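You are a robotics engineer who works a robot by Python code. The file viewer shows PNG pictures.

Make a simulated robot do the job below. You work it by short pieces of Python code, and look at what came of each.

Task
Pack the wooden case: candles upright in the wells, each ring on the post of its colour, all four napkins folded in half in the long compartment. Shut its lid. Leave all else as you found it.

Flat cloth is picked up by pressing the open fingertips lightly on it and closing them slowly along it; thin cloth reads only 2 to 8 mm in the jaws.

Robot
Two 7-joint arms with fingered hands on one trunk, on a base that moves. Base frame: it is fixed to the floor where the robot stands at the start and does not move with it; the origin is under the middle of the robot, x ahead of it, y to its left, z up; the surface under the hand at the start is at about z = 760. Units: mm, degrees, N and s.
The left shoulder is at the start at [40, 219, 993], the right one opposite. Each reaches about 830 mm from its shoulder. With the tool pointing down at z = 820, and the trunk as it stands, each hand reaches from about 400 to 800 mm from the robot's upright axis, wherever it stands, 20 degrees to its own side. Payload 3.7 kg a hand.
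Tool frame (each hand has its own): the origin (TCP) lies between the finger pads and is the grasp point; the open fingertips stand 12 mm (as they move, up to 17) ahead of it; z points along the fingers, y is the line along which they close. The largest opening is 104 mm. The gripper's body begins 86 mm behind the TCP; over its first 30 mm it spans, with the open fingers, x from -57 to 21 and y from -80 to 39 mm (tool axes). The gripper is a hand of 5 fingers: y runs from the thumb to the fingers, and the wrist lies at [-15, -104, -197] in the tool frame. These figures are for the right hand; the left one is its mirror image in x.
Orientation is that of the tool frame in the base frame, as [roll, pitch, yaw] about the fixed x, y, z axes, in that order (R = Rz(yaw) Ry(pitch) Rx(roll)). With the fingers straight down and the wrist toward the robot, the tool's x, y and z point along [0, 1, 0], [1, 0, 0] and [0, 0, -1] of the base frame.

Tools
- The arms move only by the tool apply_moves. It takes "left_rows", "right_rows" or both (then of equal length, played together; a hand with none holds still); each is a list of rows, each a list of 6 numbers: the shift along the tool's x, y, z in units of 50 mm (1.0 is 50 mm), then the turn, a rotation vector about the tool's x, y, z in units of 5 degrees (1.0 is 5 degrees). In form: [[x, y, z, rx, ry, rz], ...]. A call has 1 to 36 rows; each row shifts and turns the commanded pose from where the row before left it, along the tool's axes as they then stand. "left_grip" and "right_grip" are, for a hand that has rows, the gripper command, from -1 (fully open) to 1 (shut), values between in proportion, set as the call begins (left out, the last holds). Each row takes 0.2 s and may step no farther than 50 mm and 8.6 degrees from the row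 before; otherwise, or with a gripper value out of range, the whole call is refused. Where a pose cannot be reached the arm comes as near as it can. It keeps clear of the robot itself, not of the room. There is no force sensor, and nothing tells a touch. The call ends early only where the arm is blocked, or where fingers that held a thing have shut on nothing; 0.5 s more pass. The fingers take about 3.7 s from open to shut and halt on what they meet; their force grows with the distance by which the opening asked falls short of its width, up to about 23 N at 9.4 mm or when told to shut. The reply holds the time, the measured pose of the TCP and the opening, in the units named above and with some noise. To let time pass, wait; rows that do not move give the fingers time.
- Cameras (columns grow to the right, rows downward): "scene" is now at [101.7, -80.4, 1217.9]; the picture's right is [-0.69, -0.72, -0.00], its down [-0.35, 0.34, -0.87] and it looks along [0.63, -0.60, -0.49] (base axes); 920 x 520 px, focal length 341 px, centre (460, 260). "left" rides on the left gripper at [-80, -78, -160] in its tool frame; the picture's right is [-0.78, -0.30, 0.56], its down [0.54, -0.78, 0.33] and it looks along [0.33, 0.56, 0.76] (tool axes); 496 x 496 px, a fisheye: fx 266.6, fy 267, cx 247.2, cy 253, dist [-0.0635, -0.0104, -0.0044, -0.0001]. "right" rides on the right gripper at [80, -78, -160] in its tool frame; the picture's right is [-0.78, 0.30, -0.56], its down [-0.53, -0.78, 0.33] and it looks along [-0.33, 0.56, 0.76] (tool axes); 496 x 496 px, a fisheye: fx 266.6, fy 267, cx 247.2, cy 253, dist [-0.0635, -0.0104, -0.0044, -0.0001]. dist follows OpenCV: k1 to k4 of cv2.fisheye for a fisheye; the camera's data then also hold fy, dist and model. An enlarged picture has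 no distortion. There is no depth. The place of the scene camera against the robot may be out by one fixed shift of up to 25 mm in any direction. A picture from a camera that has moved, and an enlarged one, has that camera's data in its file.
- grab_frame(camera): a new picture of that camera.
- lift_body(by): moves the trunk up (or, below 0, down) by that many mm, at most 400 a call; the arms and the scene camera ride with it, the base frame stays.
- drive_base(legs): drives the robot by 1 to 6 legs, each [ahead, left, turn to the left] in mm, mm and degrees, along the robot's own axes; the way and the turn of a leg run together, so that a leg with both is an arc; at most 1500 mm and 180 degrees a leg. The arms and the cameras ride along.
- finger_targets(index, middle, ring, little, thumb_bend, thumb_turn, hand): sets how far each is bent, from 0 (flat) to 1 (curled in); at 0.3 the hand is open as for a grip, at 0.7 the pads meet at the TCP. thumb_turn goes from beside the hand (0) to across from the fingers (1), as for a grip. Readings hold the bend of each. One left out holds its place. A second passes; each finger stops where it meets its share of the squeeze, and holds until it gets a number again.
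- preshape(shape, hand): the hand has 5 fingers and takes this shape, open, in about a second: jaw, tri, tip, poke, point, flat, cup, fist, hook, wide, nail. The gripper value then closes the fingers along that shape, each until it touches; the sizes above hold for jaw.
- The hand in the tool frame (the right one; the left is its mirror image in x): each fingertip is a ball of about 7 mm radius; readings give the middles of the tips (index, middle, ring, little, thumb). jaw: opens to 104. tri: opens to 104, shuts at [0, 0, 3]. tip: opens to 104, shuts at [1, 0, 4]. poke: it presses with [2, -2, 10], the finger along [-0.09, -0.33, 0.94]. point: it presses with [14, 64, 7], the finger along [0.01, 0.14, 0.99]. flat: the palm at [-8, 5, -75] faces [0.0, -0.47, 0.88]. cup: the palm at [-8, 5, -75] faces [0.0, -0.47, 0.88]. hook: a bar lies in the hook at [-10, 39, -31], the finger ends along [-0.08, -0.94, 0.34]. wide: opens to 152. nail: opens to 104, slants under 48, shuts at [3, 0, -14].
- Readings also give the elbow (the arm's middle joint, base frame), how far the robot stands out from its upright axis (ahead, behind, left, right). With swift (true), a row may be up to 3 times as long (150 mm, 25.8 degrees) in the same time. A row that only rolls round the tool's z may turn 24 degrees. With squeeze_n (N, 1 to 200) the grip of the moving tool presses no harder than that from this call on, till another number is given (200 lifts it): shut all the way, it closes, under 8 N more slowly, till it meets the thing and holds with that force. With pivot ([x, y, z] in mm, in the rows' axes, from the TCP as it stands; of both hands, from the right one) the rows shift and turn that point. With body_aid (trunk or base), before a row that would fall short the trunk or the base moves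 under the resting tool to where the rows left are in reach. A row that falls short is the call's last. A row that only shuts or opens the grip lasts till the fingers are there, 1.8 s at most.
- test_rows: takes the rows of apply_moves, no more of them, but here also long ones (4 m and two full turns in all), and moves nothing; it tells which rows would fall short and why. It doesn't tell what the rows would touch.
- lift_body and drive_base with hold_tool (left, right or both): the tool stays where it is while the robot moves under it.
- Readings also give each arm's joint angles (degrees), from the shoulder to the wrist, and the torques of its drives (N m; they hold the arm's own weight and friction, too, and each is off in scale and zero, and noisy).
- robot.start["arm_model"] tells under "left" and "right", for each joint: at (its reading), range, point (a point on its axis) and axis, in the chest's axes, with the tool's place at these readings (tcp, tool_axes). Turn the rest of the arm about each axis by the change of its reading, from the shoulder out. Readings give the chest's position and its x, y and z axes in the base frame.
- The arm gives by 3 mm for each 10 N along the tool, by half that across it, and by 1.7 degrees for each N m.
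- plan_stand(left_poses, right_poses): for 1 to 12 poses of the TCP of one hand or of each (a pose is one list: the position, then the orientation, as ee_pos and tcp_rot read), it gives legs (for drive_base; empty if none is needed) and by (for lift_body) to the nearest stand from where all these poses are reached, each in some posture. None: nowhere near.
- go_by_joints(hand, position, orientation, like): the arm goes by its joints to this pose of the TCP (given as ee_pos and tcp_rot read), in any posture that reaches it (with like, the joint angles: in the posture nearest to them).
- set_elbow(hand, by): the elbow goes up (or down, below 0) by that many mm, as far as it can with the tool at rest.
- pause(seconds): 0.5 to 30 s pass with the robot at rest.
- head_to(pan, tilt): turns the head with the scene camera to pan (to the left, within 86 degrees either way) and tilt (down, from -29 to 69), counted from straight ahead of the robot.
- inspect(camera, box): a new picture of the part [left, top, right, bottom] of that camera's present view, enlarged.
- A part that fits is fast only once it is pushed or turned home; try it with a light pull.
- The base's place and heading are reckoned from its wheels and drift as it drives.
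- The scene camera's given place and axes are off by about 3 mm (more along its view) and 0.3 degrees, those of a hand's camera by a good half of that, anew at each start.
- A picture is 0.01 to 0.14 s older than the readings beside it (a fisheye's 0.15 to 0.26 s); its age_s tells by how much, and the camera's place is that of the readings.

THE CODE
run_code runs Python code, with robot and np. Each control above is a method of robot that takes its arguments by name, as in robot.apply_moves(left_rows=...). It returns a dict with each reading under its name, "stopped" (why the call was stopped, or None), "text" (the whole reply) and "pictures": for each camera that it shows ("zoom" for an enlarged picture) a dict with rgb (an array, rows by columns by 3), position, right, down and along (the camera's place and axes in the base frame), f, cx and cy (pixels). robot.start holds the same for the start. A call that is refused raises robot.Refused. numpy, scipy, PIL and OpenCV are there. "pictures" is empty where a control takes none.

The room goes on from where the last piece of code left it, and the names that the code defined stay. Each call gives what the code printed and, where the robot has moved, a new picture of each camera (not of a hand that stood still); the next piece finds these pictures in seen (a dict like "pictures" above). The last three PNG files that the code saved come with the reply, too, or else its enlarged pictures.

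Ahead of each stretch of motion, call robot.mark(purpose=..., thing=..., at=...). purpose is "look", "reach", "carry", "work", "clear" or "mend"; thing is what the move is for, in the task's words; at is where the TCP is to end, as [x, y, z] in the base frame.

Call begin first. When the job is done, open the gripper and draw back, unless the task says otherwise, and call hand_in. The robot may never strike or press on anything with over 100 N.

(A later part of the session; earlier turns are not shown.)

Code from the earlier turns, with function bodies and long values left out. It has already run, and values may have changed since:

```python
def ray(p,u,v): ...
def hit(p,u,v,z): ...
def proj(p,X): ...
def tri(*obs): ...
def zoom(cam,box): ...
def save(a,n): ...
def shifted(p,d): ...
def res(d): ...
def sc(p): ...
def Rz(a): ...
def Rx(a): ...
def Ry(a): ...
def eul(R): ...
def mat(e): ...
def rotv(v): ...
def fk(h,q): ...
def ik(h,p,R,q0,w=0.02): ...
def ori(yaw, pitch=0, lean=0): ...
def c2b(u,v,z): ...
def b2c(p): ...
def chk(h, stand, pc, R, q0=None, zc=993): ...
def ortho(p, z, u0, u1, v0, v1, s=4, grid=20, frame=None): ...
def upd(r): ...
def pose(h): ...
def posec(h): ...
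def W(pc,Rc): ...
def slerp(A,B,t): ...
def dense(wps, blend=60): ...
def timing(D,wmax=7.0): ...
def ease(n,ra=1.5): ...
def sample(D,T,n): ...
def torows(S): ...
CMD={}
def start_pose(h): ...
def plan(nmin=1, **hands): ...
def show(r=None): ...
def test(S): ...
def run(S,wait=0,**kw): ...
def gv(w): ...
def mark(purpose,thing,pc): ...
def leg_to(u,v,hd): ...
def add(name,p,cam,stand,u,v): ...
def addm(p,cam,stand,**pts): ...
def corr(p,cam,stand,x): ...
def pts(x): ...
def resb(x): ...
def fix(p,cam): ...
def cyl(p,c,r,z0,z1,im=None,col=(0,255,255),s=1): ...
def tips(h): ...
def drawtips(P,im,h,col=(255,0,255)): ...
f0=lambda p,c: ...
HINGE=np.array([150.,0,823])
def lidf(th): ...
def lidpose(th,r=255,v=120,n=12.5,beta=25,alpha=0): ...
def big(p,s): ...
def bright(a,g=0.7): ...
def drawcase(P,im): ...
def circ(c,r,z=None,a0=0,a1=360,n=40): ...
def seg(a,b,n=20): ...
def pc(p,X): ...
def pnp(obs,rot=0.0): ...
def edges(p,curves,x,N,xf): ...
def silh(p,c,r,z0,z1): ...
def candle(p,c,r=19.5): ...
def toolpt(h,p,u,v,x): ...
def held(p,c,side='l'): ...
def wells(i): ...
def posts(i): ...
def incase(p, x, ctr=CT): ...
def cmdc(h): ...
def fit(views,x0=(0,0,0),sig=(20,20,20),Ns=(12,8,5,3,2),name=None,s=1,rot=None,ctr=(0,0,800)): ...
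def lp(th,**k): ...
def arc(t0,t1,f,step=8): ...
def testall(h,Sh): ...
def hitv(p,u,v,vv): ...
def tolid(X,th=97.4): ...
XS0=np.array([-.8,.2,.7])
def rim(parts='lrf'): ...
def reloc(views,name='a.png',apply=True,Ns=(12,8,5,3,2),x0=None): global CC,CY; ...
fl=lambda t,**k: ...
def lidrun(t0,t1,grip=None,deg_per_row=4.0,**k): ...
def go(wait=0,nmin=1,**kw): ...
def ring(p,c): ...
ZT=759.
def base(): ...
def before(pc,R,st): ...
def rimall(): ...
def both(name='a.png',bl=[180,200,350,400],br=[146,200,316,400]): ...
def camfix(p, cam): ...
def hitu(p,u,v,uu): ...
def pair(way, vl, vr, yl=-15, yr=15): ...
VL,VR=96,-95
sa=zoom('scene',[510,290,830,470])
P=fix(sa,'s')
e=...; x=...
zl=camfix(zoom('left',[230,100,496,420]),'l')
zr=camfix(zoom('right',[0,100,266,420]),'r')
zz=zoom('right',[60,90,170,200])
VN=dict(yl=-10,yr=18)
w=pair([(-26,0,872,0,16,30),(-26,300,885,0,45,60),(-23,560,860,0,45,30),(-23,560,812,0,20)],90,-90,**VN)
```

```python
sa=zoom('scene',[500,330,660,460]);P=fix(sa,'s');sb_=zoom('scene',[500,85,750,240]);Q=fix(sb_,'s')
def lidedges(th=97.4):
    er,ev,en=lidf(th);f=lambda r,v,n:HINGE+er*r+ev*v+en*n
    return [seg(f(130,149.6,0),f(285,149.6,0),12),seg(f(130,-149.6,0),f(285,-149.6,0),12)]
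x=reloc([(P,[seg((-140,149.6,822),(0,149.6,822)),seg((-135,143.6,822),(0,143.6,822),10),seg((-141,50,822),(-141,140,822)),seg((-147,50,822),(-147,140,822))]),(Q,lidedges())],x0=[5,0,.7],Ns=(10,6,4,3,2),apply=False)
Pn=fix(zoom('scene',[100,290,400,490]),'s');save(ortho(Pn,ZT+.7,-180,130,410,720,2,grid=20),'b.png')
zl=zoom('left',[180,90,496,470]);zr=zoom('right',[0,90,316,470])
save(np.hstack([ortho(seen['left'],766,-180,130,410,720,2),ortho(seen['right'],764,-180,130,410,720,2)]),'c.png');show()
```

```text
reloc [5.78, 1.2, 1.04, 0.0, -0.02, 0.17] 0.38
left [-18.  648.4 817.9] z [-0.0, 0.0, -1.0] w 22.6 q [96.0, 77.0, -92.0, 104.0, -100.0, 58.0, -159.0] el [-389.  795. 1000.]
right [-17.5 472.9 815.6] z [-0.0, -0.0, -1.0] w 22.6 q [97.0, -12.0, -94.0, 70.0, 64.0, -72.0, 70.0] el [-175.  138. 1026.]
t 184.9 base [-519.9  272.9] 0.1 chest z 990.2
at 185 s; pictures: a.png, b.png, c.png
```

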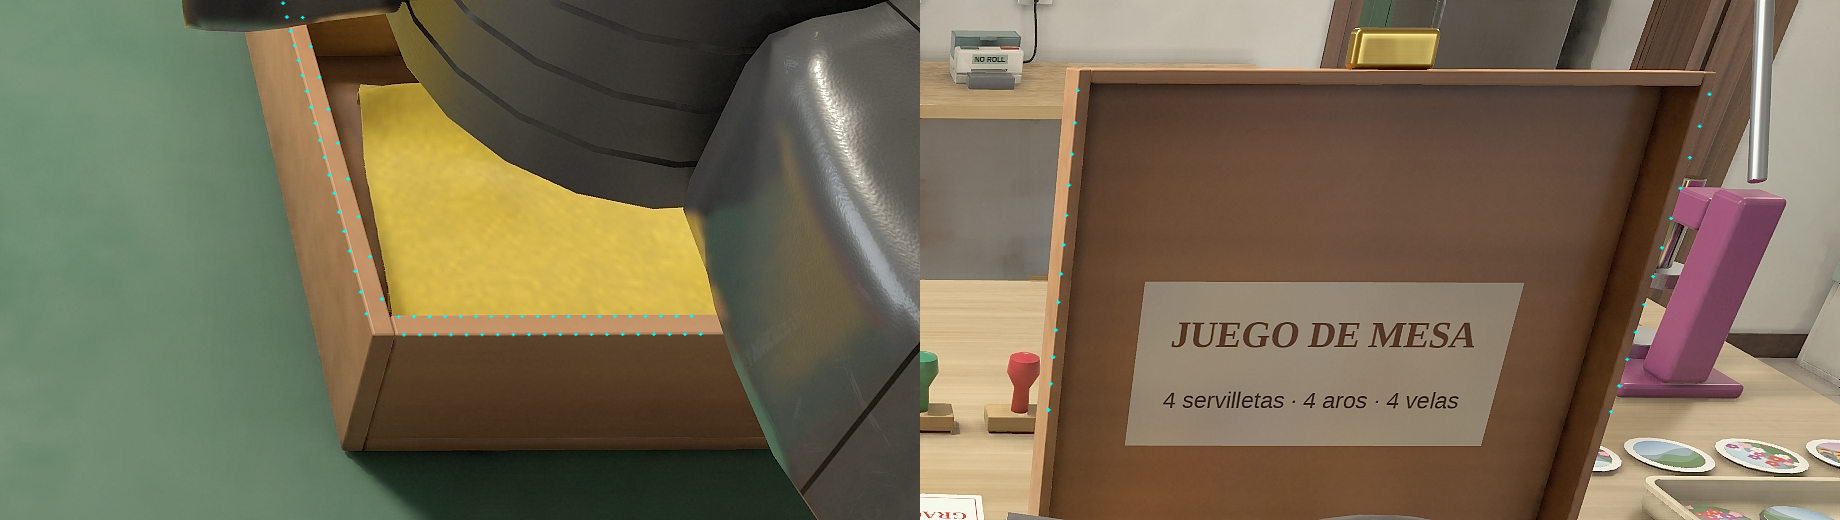

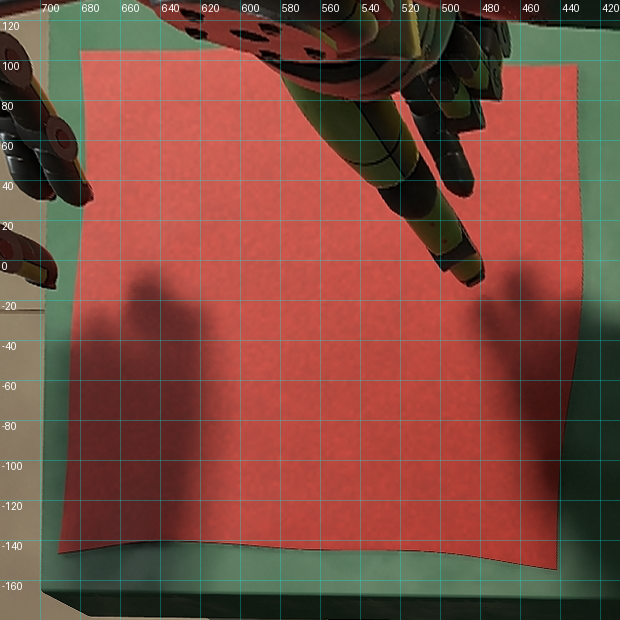

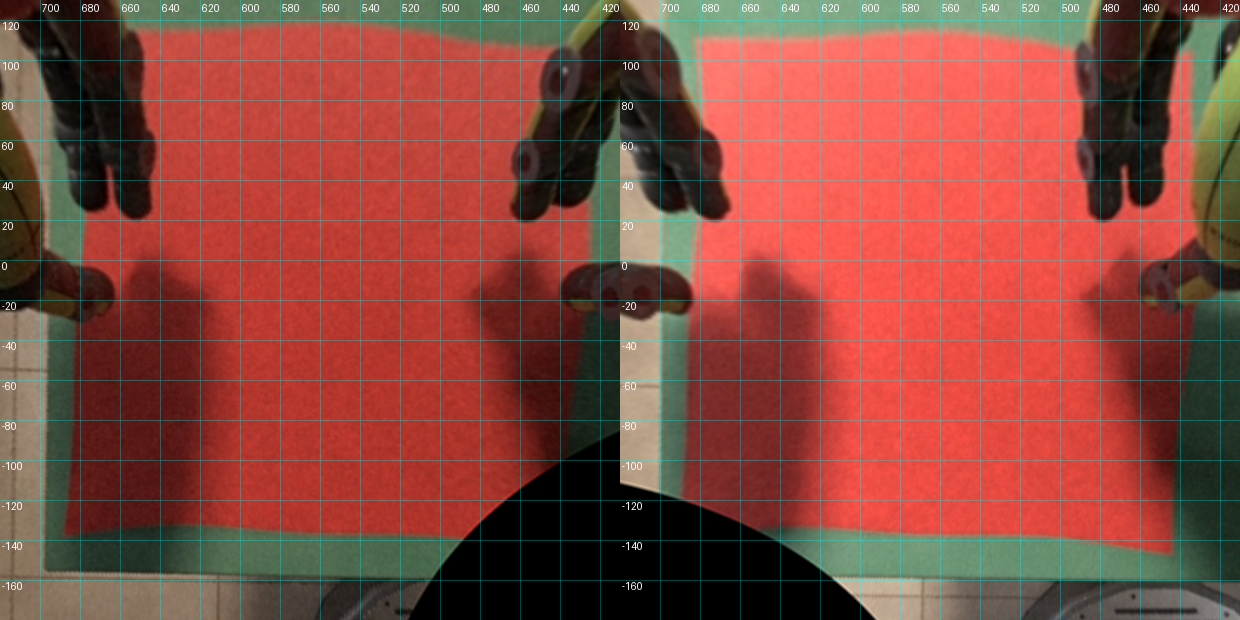

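```python
RLn=ori(-10);RRn=ori(18)
gl=np.array([-12.5,643,772.]);gr=np.array([-19,472,773.])
mark('reach','red napkin',gl)
r=go(left=[(gl+[0,0,16],RLn,3.5,5),(gl,RLn,4)],right=[(gr+[0,0,16],RRn,3.5,5),(gr,RRn,4)],left_grip=gv(83),right_grip=gv(83),squeeze_n=12)
print(r['left_fingertips'],r['right_fingertips'])
el=posec('left')[0][2]-gl[2];er_=posec('right')[0][2]-gr[2];print(el,er_)
if 1.2<el<5 and 1.2<er_<5:
    mark('work','red napkin',gl)
    r=upd(robot.apply_moves(left_rows=[[0]*6]*8,right_rows=[[0]*6]*8,left_grip=gv(46),right_grip=gv(46)));show()
    print(r['left_fingertips'],r['right_fingertips'])
both();save(zoom('scene',[120,300,400,470])['rgb'],'b.png')
```

```text
left err [ 0.5 -0.8  3.2] ang 0.4
right err [-0.9 -0.8  2.7] ang 0.4
[[-9.6, 48.0, 3.5], [9.6, 48.1, 4.6], [24.7, -7.0, -55.9], [35.8, -7.6, -62.2], [-0.6, -50.0, 2.9]] [[8.3, 48.0, 4.1], [-9.5, 48.7, 2.8], [-24.5, -6.6, -54.5], [-36.6, -8.2, -62.0], [-0.7, -49.9, 3.6]]
3.199999999999932 2.699999999999932
STOPPED stopped in row 2 (left hand): the held thing left the tool; the commanded pose is now the measured one
left [-11.  642.7 775.1] z [0.01, -0.0, -1.0] w 47.1 q [91.0, 76.0, -94.0, 104.0, -105.0, 52.0, -156.0] el [-381.  793.  991.]
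right [-18.2 471.5 776.1] z [0.01, 0.0, -1.0] w 31.6 q [90.0, -11.0, -94.0, 71.0, 56.0, -72.0, 72.0] el [-173.  134.  991.]
t 190.6 base [-519.9  272.9] 0.1 chest z 990.9
[[-8.7, 33.6, 4.5], [9.2, 29.6, 4.2], [24.7, -7.0, -55.9], [35.8, -7.6, -62.2], [0.0, -31.4, 2.5]] [[8.3, 16.7, 4.3], [-9.0, 27.1, 3.1], [-25.2, -5.6, -58.9], [-36.8, -7.8, -65.2], [0.1, -21.4, 1.9]]
at 191 s; pictures: scene, right, left, a.png, b.png
```

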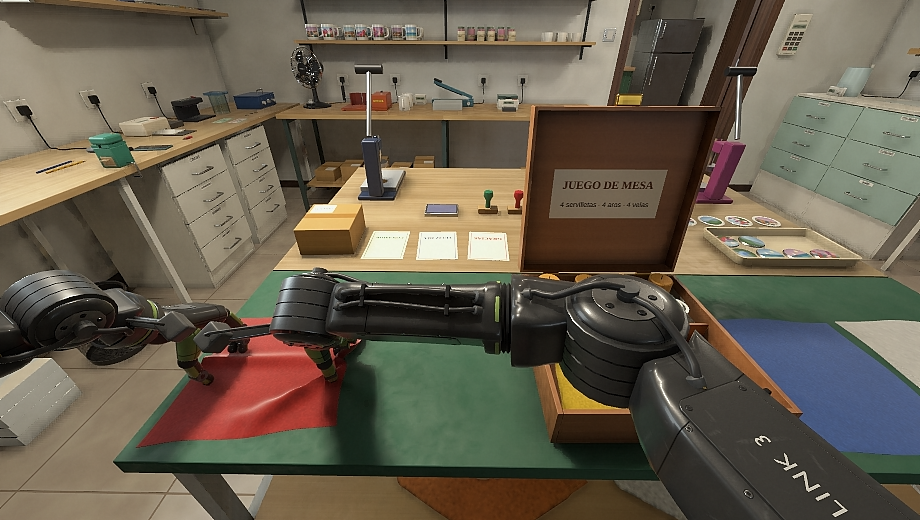

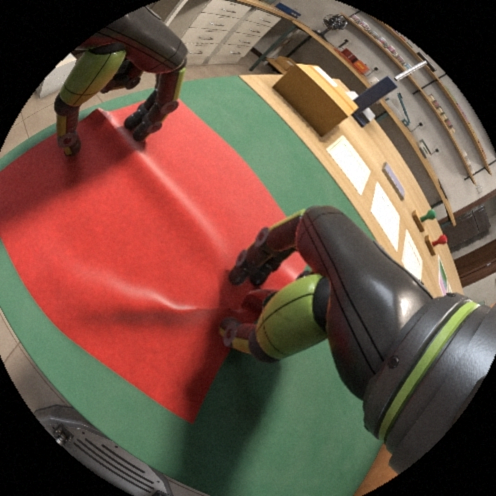

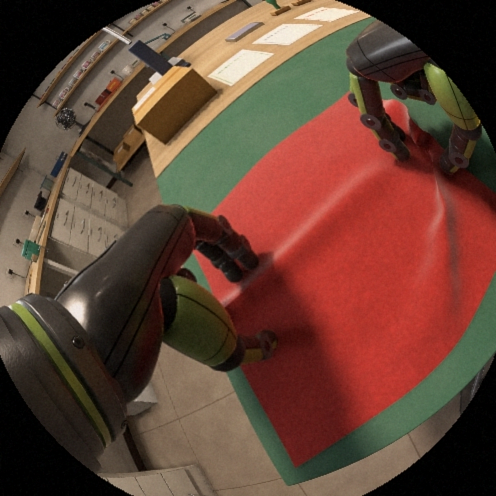

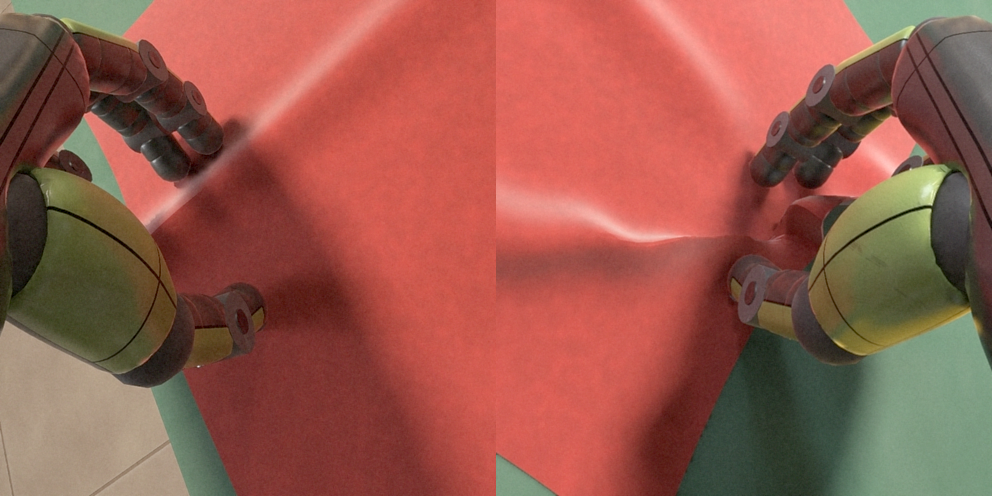

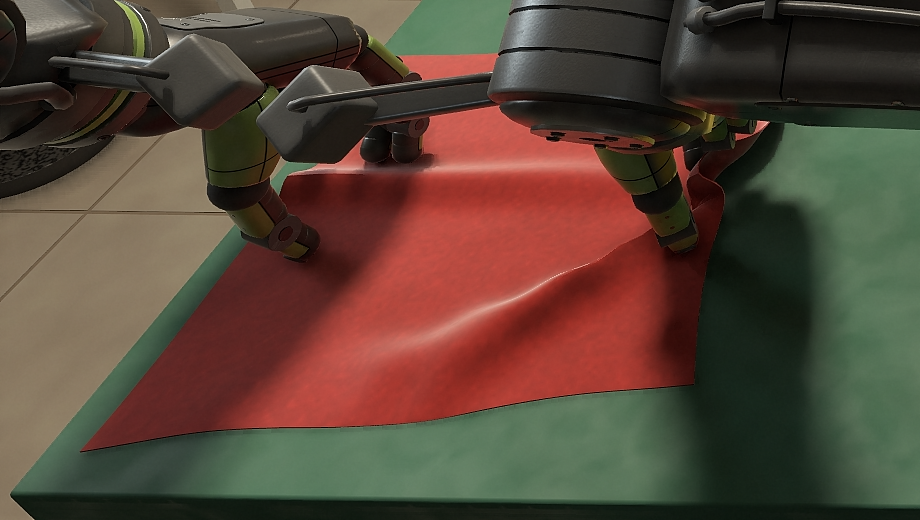

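```python
CMD.clear()
ZS=camfix(zoom('scene',[120,300,400,470]),'s')
zl=zoom('left',[330,70,496,240]);zr=zoom('right',[30,70,200,200]);zr2=zoom('right',[200,230,330,380])
save(np.hstack([bright(big(zl,2)['rgb']),bright(big(zr,2)['rgb'])]),'a.png');save(bright(big(zr2,2)['rgb'],.6),'c.png')
L=incase(seen['left'],np.array([9,-2,7.]));R_=incase(seen['right'],np.array([6.5,2.5,3.5]))
save(np.hstack([ortho(p,760,-180,130,410,720,2) for p in(ZS,L,R_)]),'b.png')
```

```text
at 191 s; pictures: a.png, c.png, b.png
```

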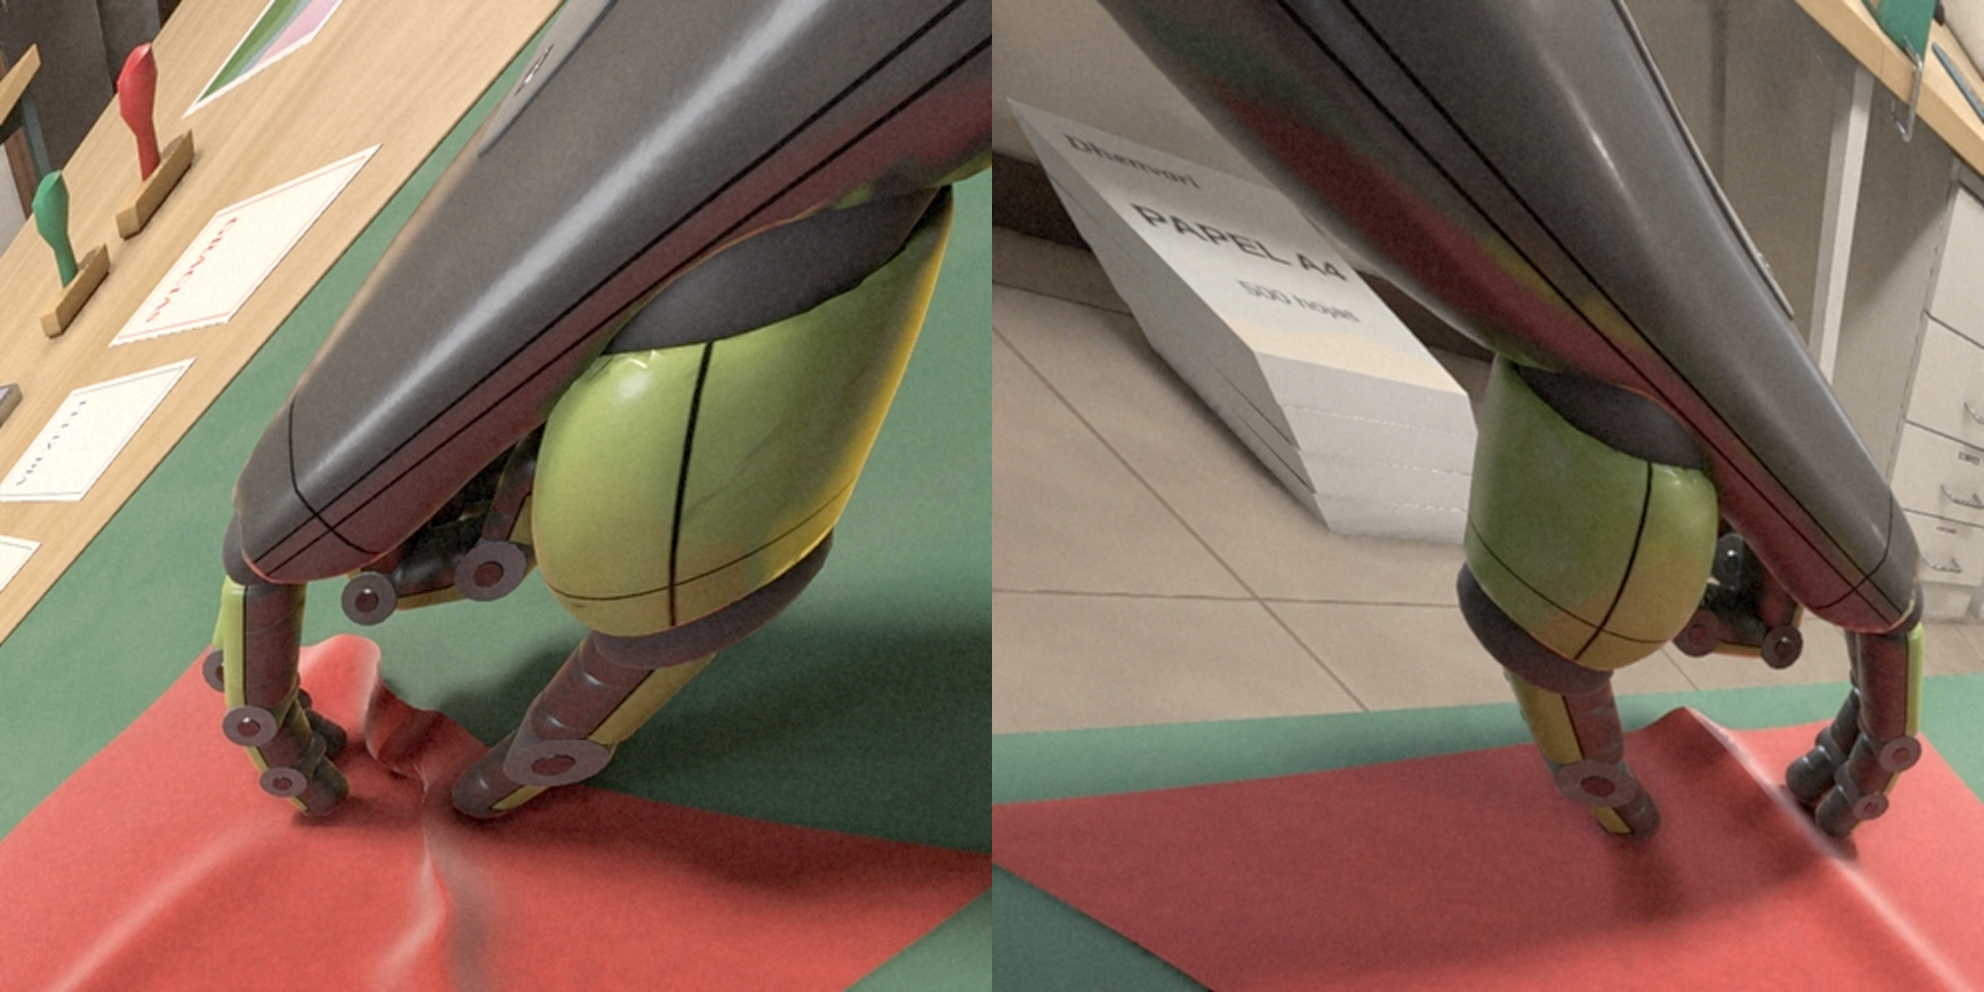

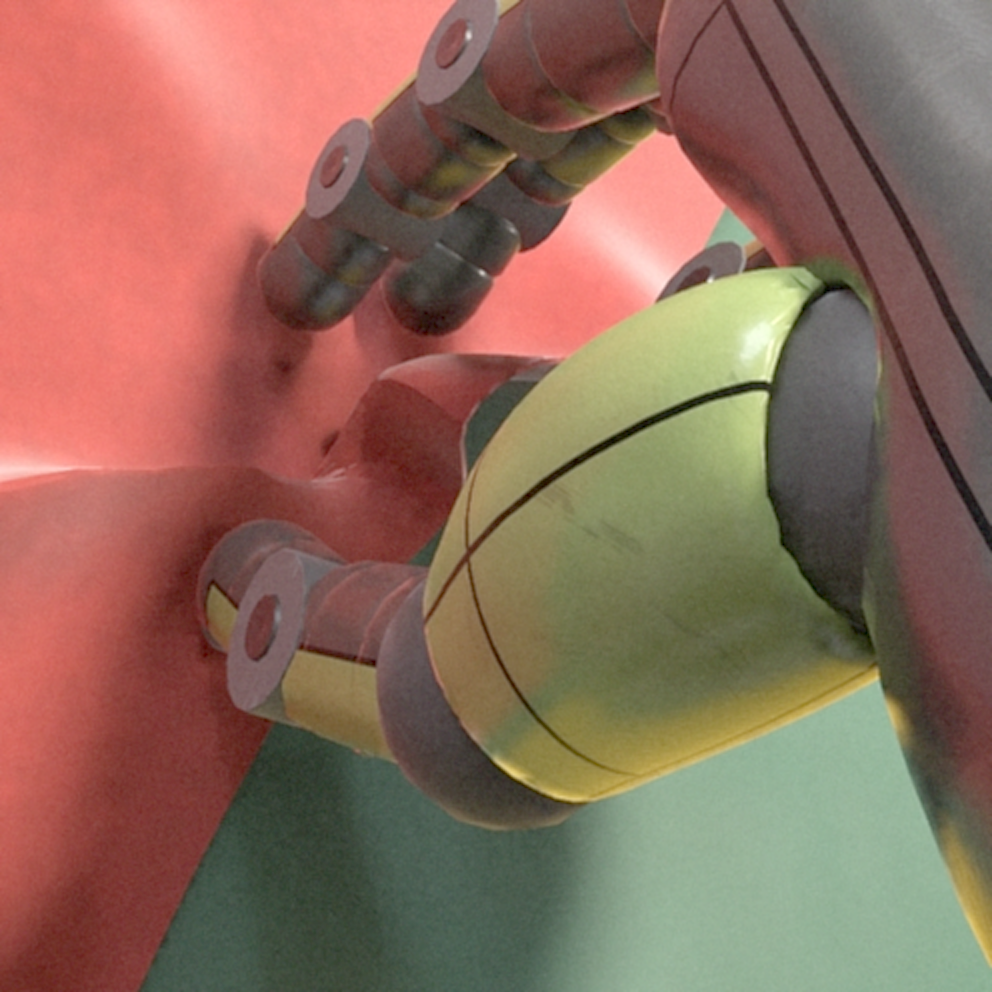

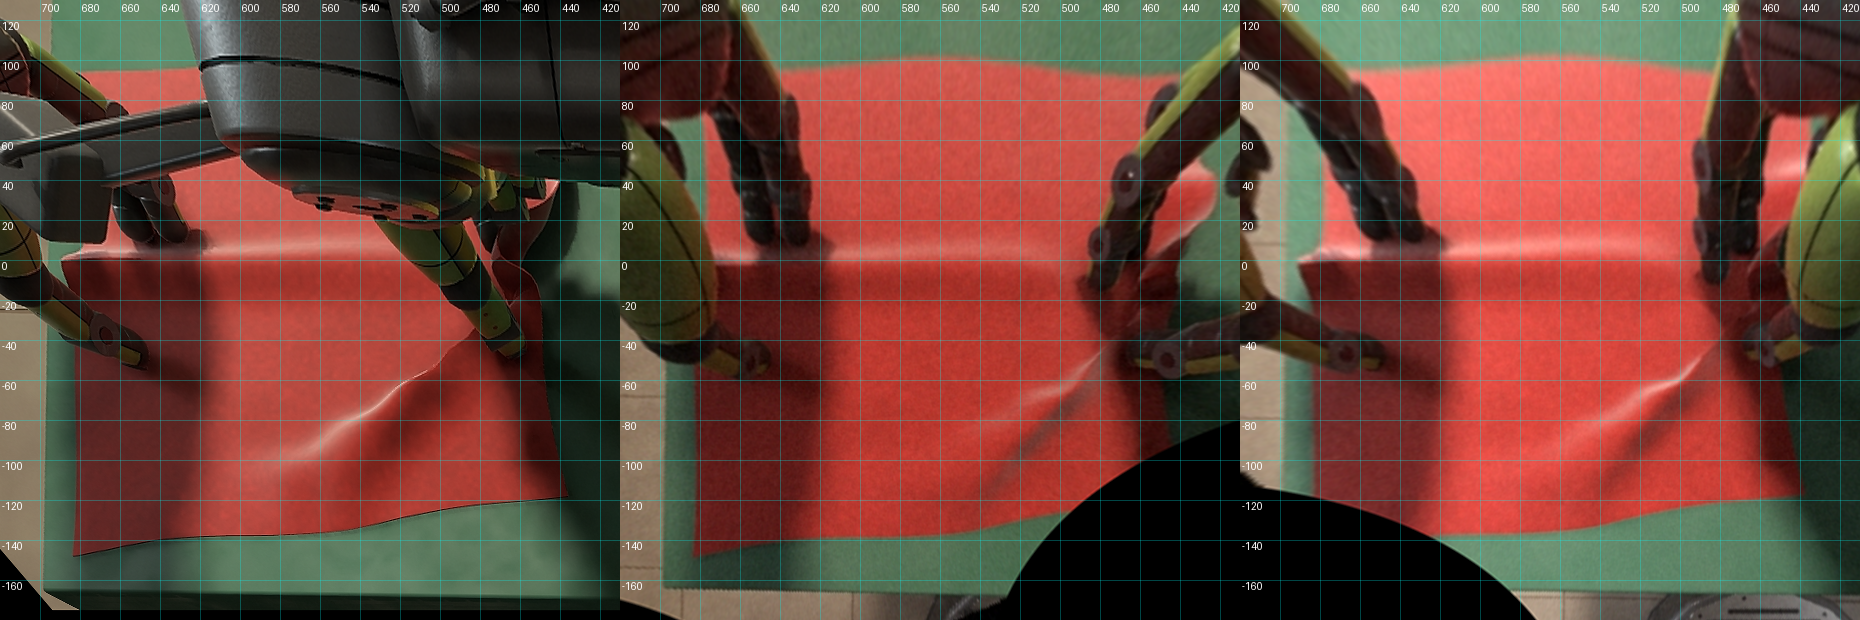

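```python
gl=np.array([-12.5,643,773.]);gr=np.array([-19,472,774.])
mark('mend','red napkin',gl)
r=go(left=[(gl,RLn,2)],right=[(gr,RRn,2)],squeeze_n=7,left_grip=gv(47),right_grip=gv(40))
log=[]
for wl_,wr_ in((52,50),(57,60),(62,70),(67,80),(72,90)):
    r=upd(robot.apply_moves(left_rows=[[0]*6],right_rows=[[0]*6],left_grip=gv(wl_),right_grip=gv(wr_)))
    print(r['t'],r['left_width'],r['right_width'],[t[1] for t in r['left_fingertips']][:2],r['left_fingertips'][4][1],[t[1] for t in r['right_fingertips']][:2],r['right_fingertips'][4][1],posec('left')[0][2].round(1),posec('right')[0][2].round(1))
    if r['stopped']: break
def views(u0=-180,u1=130,v0=410,v1=720,box=[120,300,400,470],ol=(9,-2,7.),orr=(6.5,2.5,3.5),name='b.png',z=760):
    ZS=camfix(zoom('scene',box),'s')
    L=incase(robot.grab_frame(camera='left')['pictures']['left'],np.array(ol));R_=incase(robot.grab_frame(camera='right')['pictures']['right'],np.array(orr))
    save(np.hstack([bright(ortho(p,z,u0,u1,v0,v1,2)) for p in(ZS,L,R_)]),name)
views();both()
```

```text
left err [ 0.9 -0.5  2.1] ang 0.5
right err [ 0.6 -0.2  2.1] ang 0.5
192.7 52.1 51.5 [33.3, 33.0] -33.9 [34.8, 32.5] -32.7 775.0 776.2
193.7 56.4 62.9 [35.5, 34.0] -36.5 [38.7, 38.9] -38.9 775.0 775.9
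195.0 62.9 70.1 [37.9, 40.3] -38.9 [42.0, 40.0] -44.0 775.3 775.9
195.9 65.7 81.5 [39.5, 40.7] -40.6 [47.3, 50.6] -48.1 775.0 775.9
196.8 70.4 90.8 [42.8, 41.9] -43.7 [51.8, 56.8] -53.1 774.8 775.3
at 197 s; pictures: scene, right, left, b.png, a.png
```

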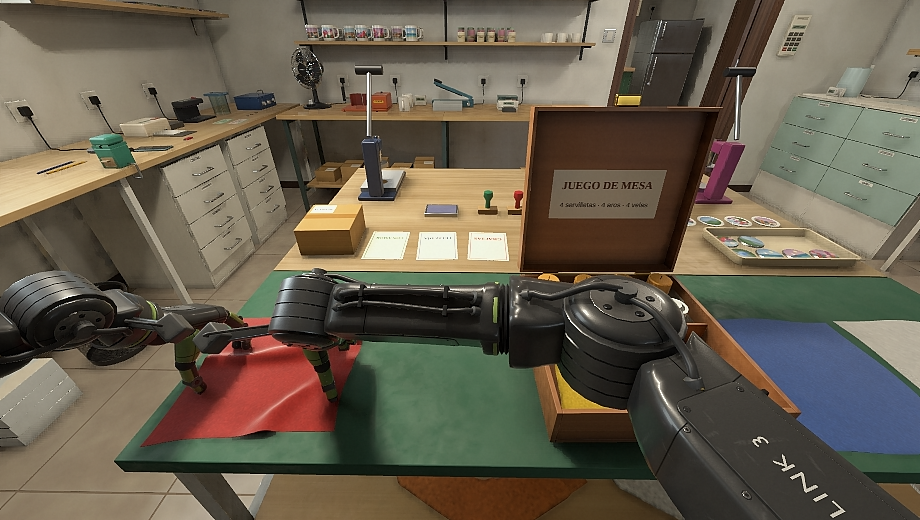

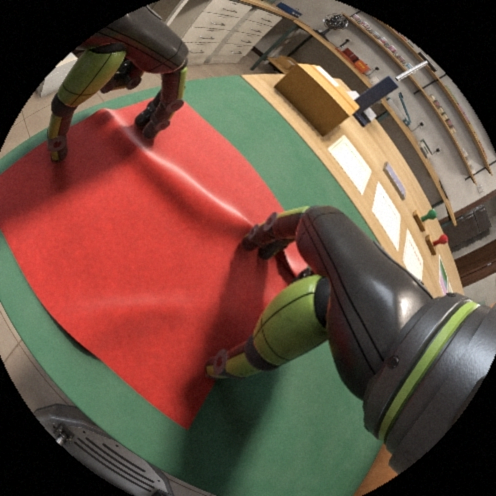

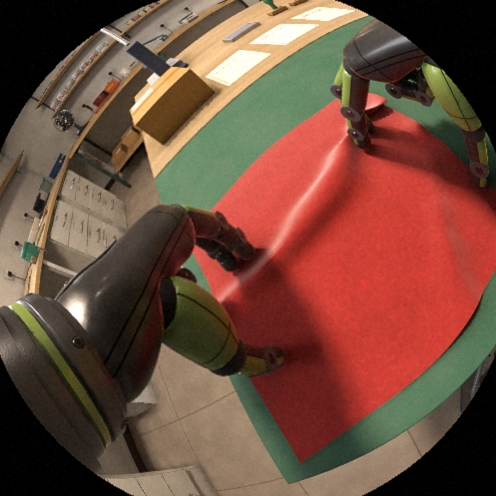

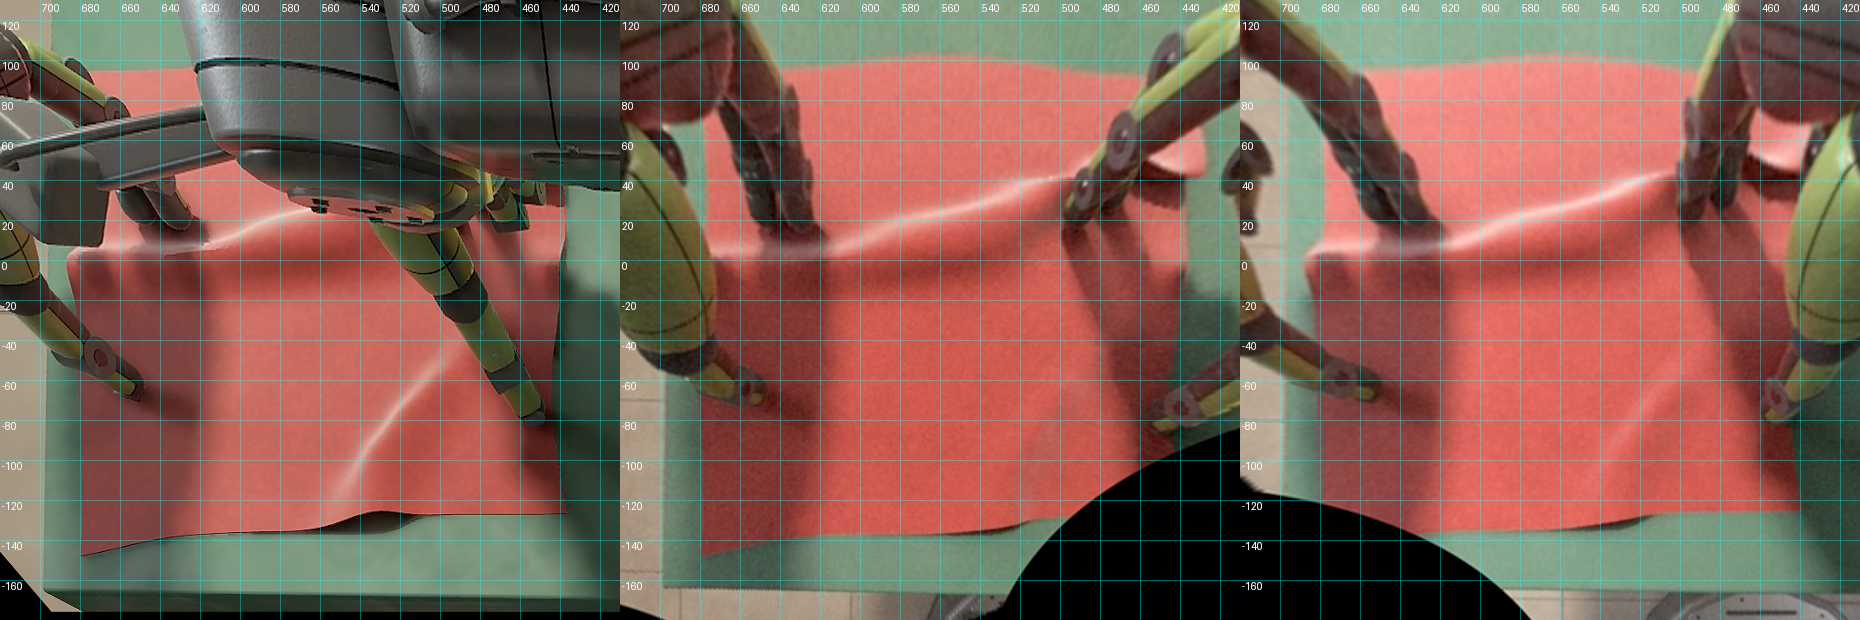

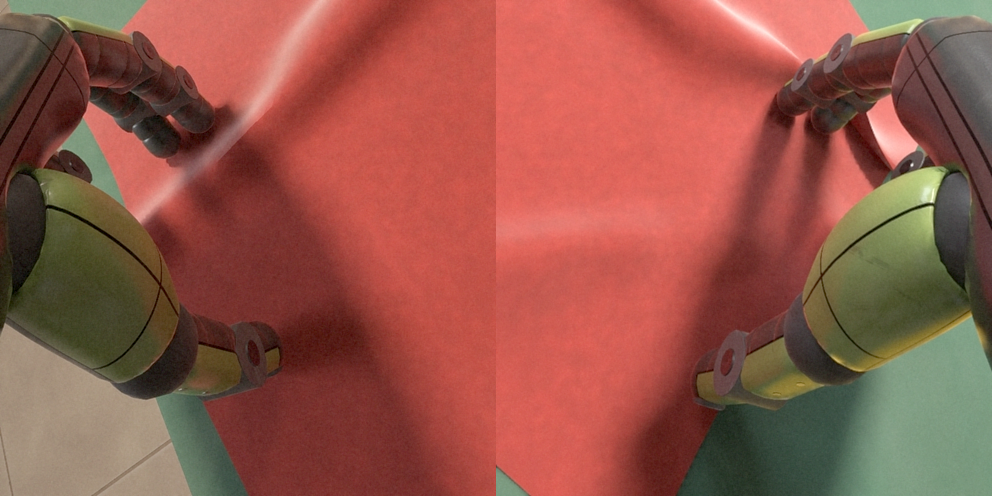

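```python
gr=np.array([-19,472,773.])
mark('mend','red napkin',gr+[-26,0,0])
r=go(right=[(gr+[-2,0,0],RRn,1.5,1),(gr+[-26,-3,0],RRn,1.5)]);print(r['right_fingertips'],r['right_joint torques'])
views();both()
```

```text
right err [1.  0.7 2.6] ang 0.7
[[9.2, 51.8, 4.2], [-8.8, 51.8, 4.5], [-25.1, -7.5, -54.1], [-36.4, -8.3, -62.0], [0.0, -53.1, 3.6]] [10.86, -1.43, 6.23, 1.02, 0.4, 0.26, 0.0]
at 201 s; pictures: scene, right, b.png, a.png
```

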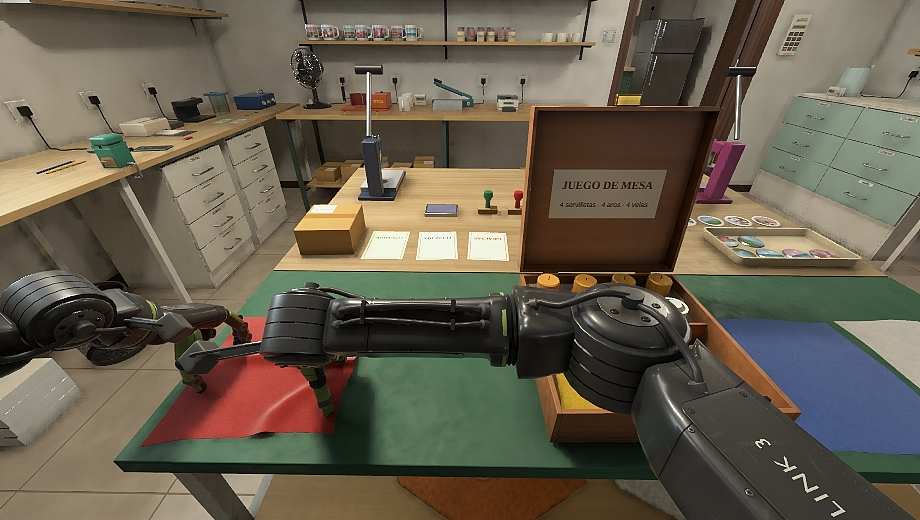

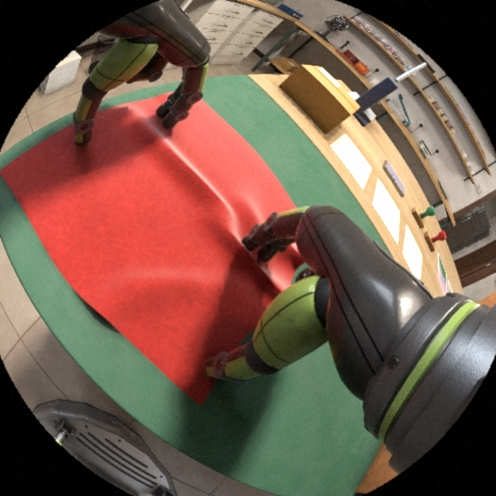

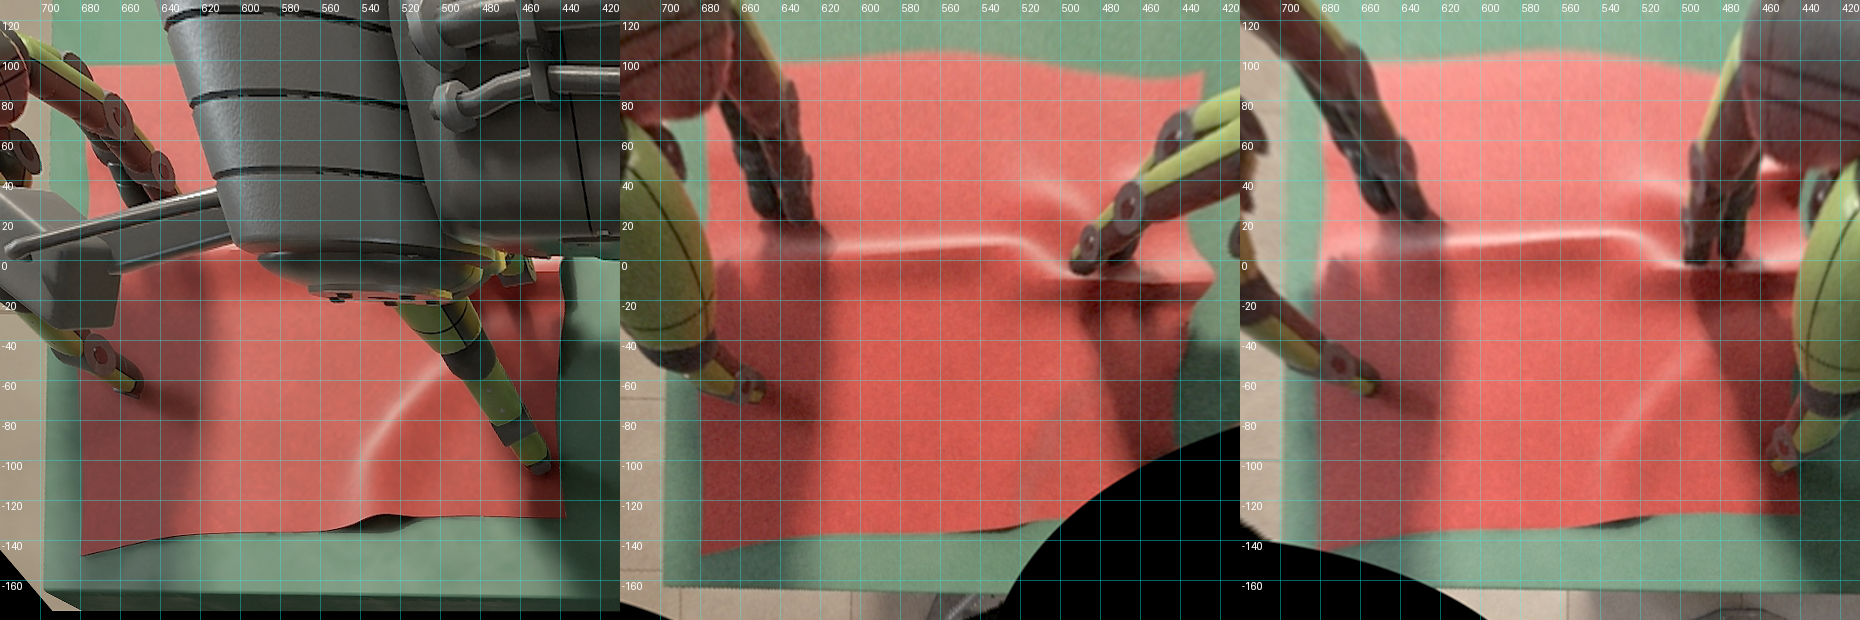

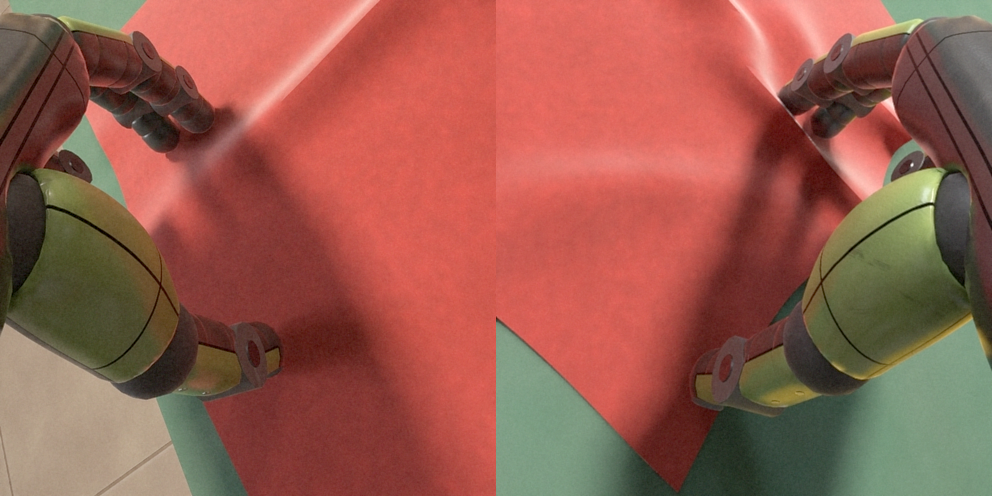

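```python
RLd=ori(-10,-3.5)
p,R=cmdc('left');a=np.array([-28.5,645,775.])
mark('work','red napkin',a+[-26,0,0])
r=go(left=[(p+[0,0,9],R,4,3),(a+[0,0,8],RLd,6,3),(a,RLd,3)])
r=go(left=[(a+[-26,0,0],RLd,1.7)]);print(r['left_fingertips'])
views();both()
zl=zoom('left',[330,70,496,240]);zr=zoom('right',[30,70,230,230]);save(np.hstack([bright(zl['rgb']),bright(zr['rgb'])]),'c.png')
```

```text
left err [-0.  -0.2  2.2] ang 0.3
left err [ 1.4 -0.8  2.4] ang 0.5
[[-8.5, 42.8, 4.0], [8.6, 42.5, 3.7], [24.7, -7.0, -55.9], [35.8, -7.6, -62.2], [0.8, -43.7, 3.0]]
at 208 s; pictures: scene, left, b.png, a.png, c.png
```

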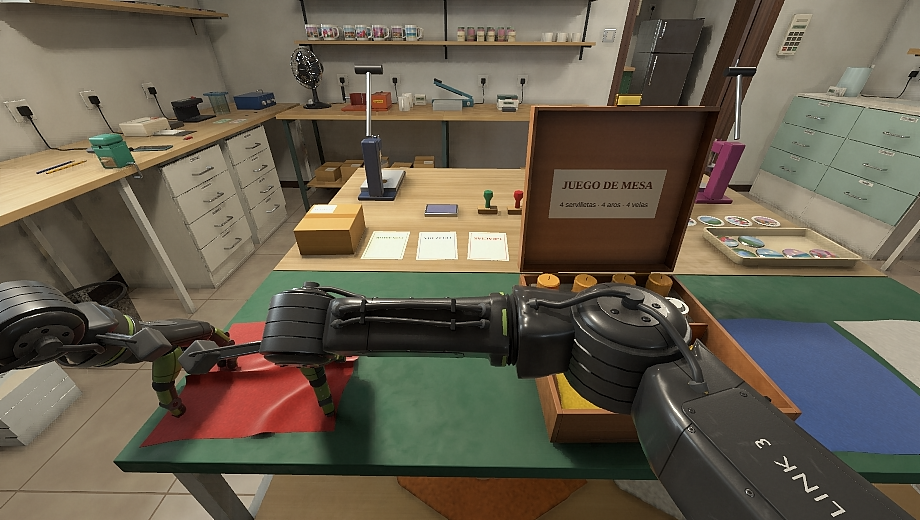

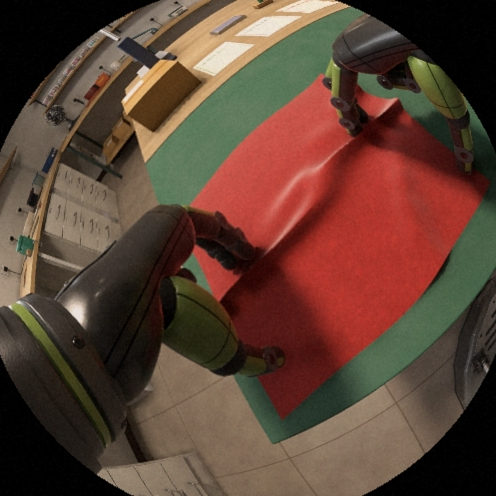

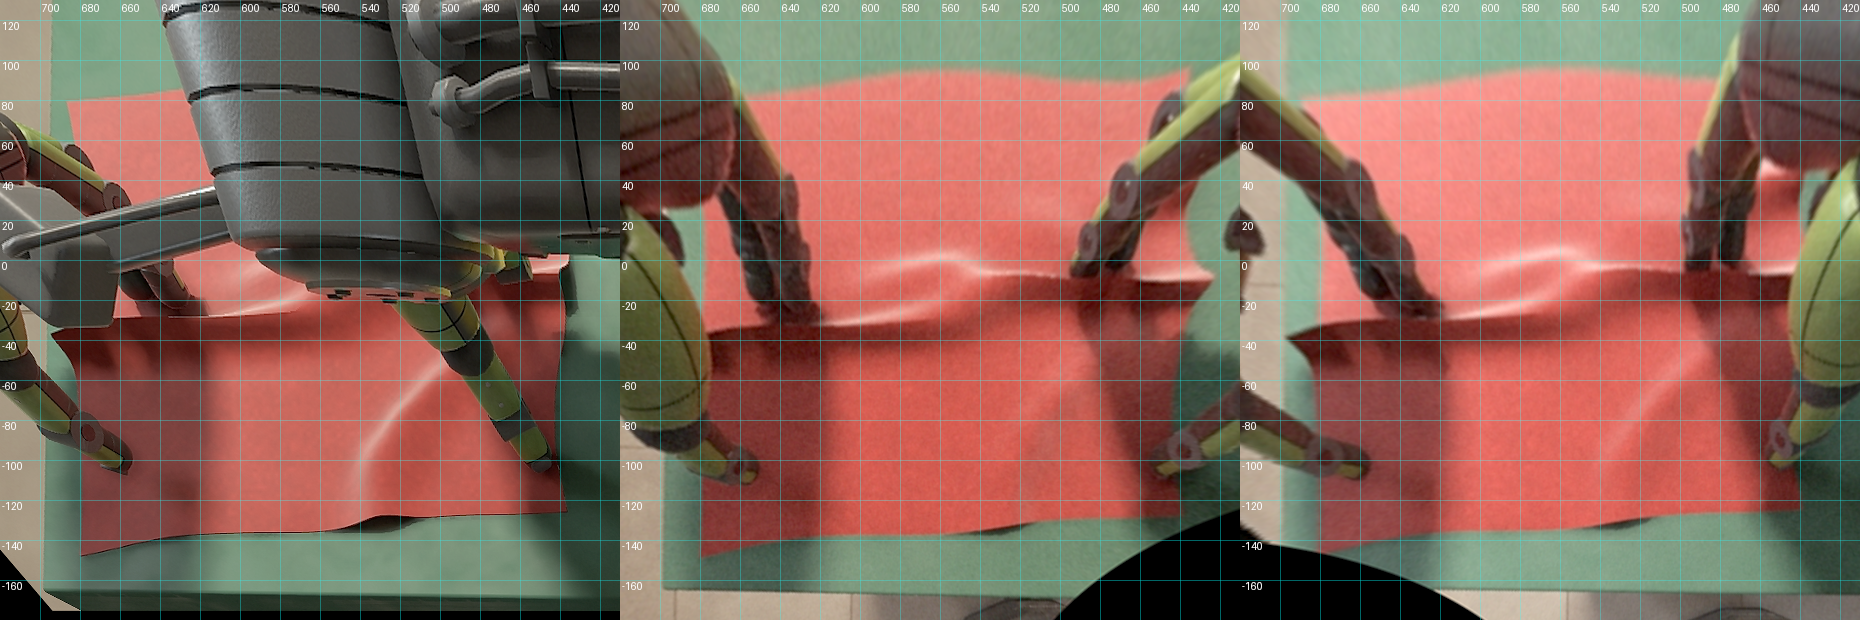

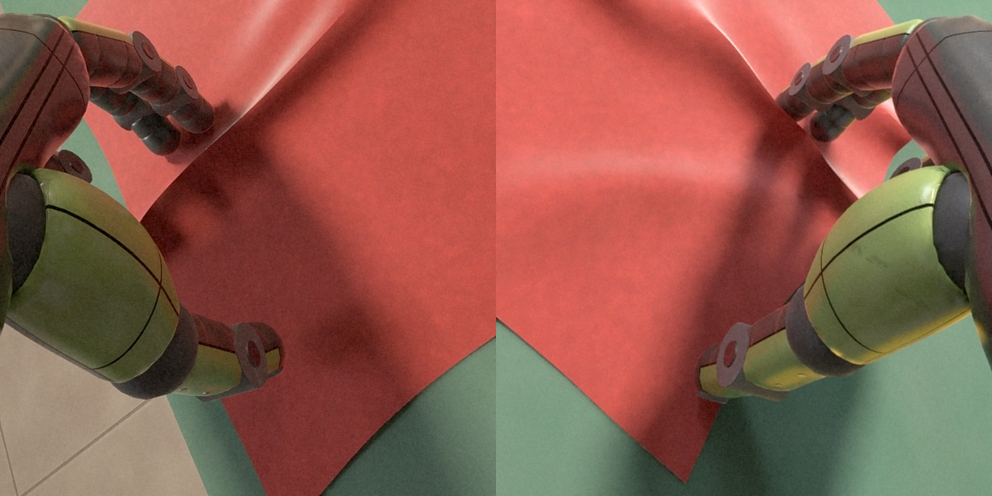

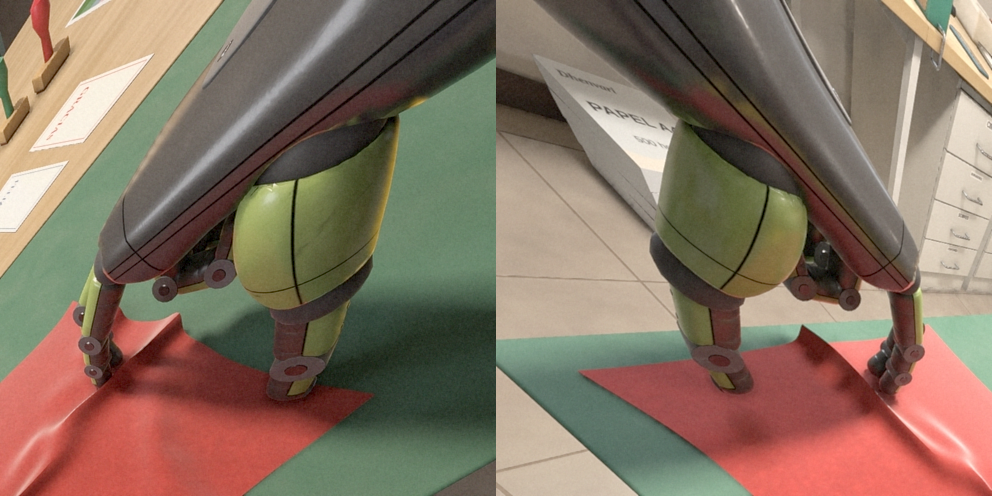

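```python
import inspect as _i
show()
both(); views()
```

```text
left [-53.1 644.2 777.4] z [-0.05, 0.01, -1.0] w 71.3 q [90.0, 81.0, -92.0, 110.0, -104.0, 57.0, -157.0] el [-408.  800.  990.]
right [-44.6 469.9 775.7] z [0.01, 0.0, -1.0] w 88.7 q [88.0, -10.0, -91.0, 78.0, 52.0, -77.0, 75.0] el [-171.  128.  981.]
t 207.5 base [-519.9  272.9] 0.1 chest z 990.8
at 208 s; pictures: a.png, b.png
```

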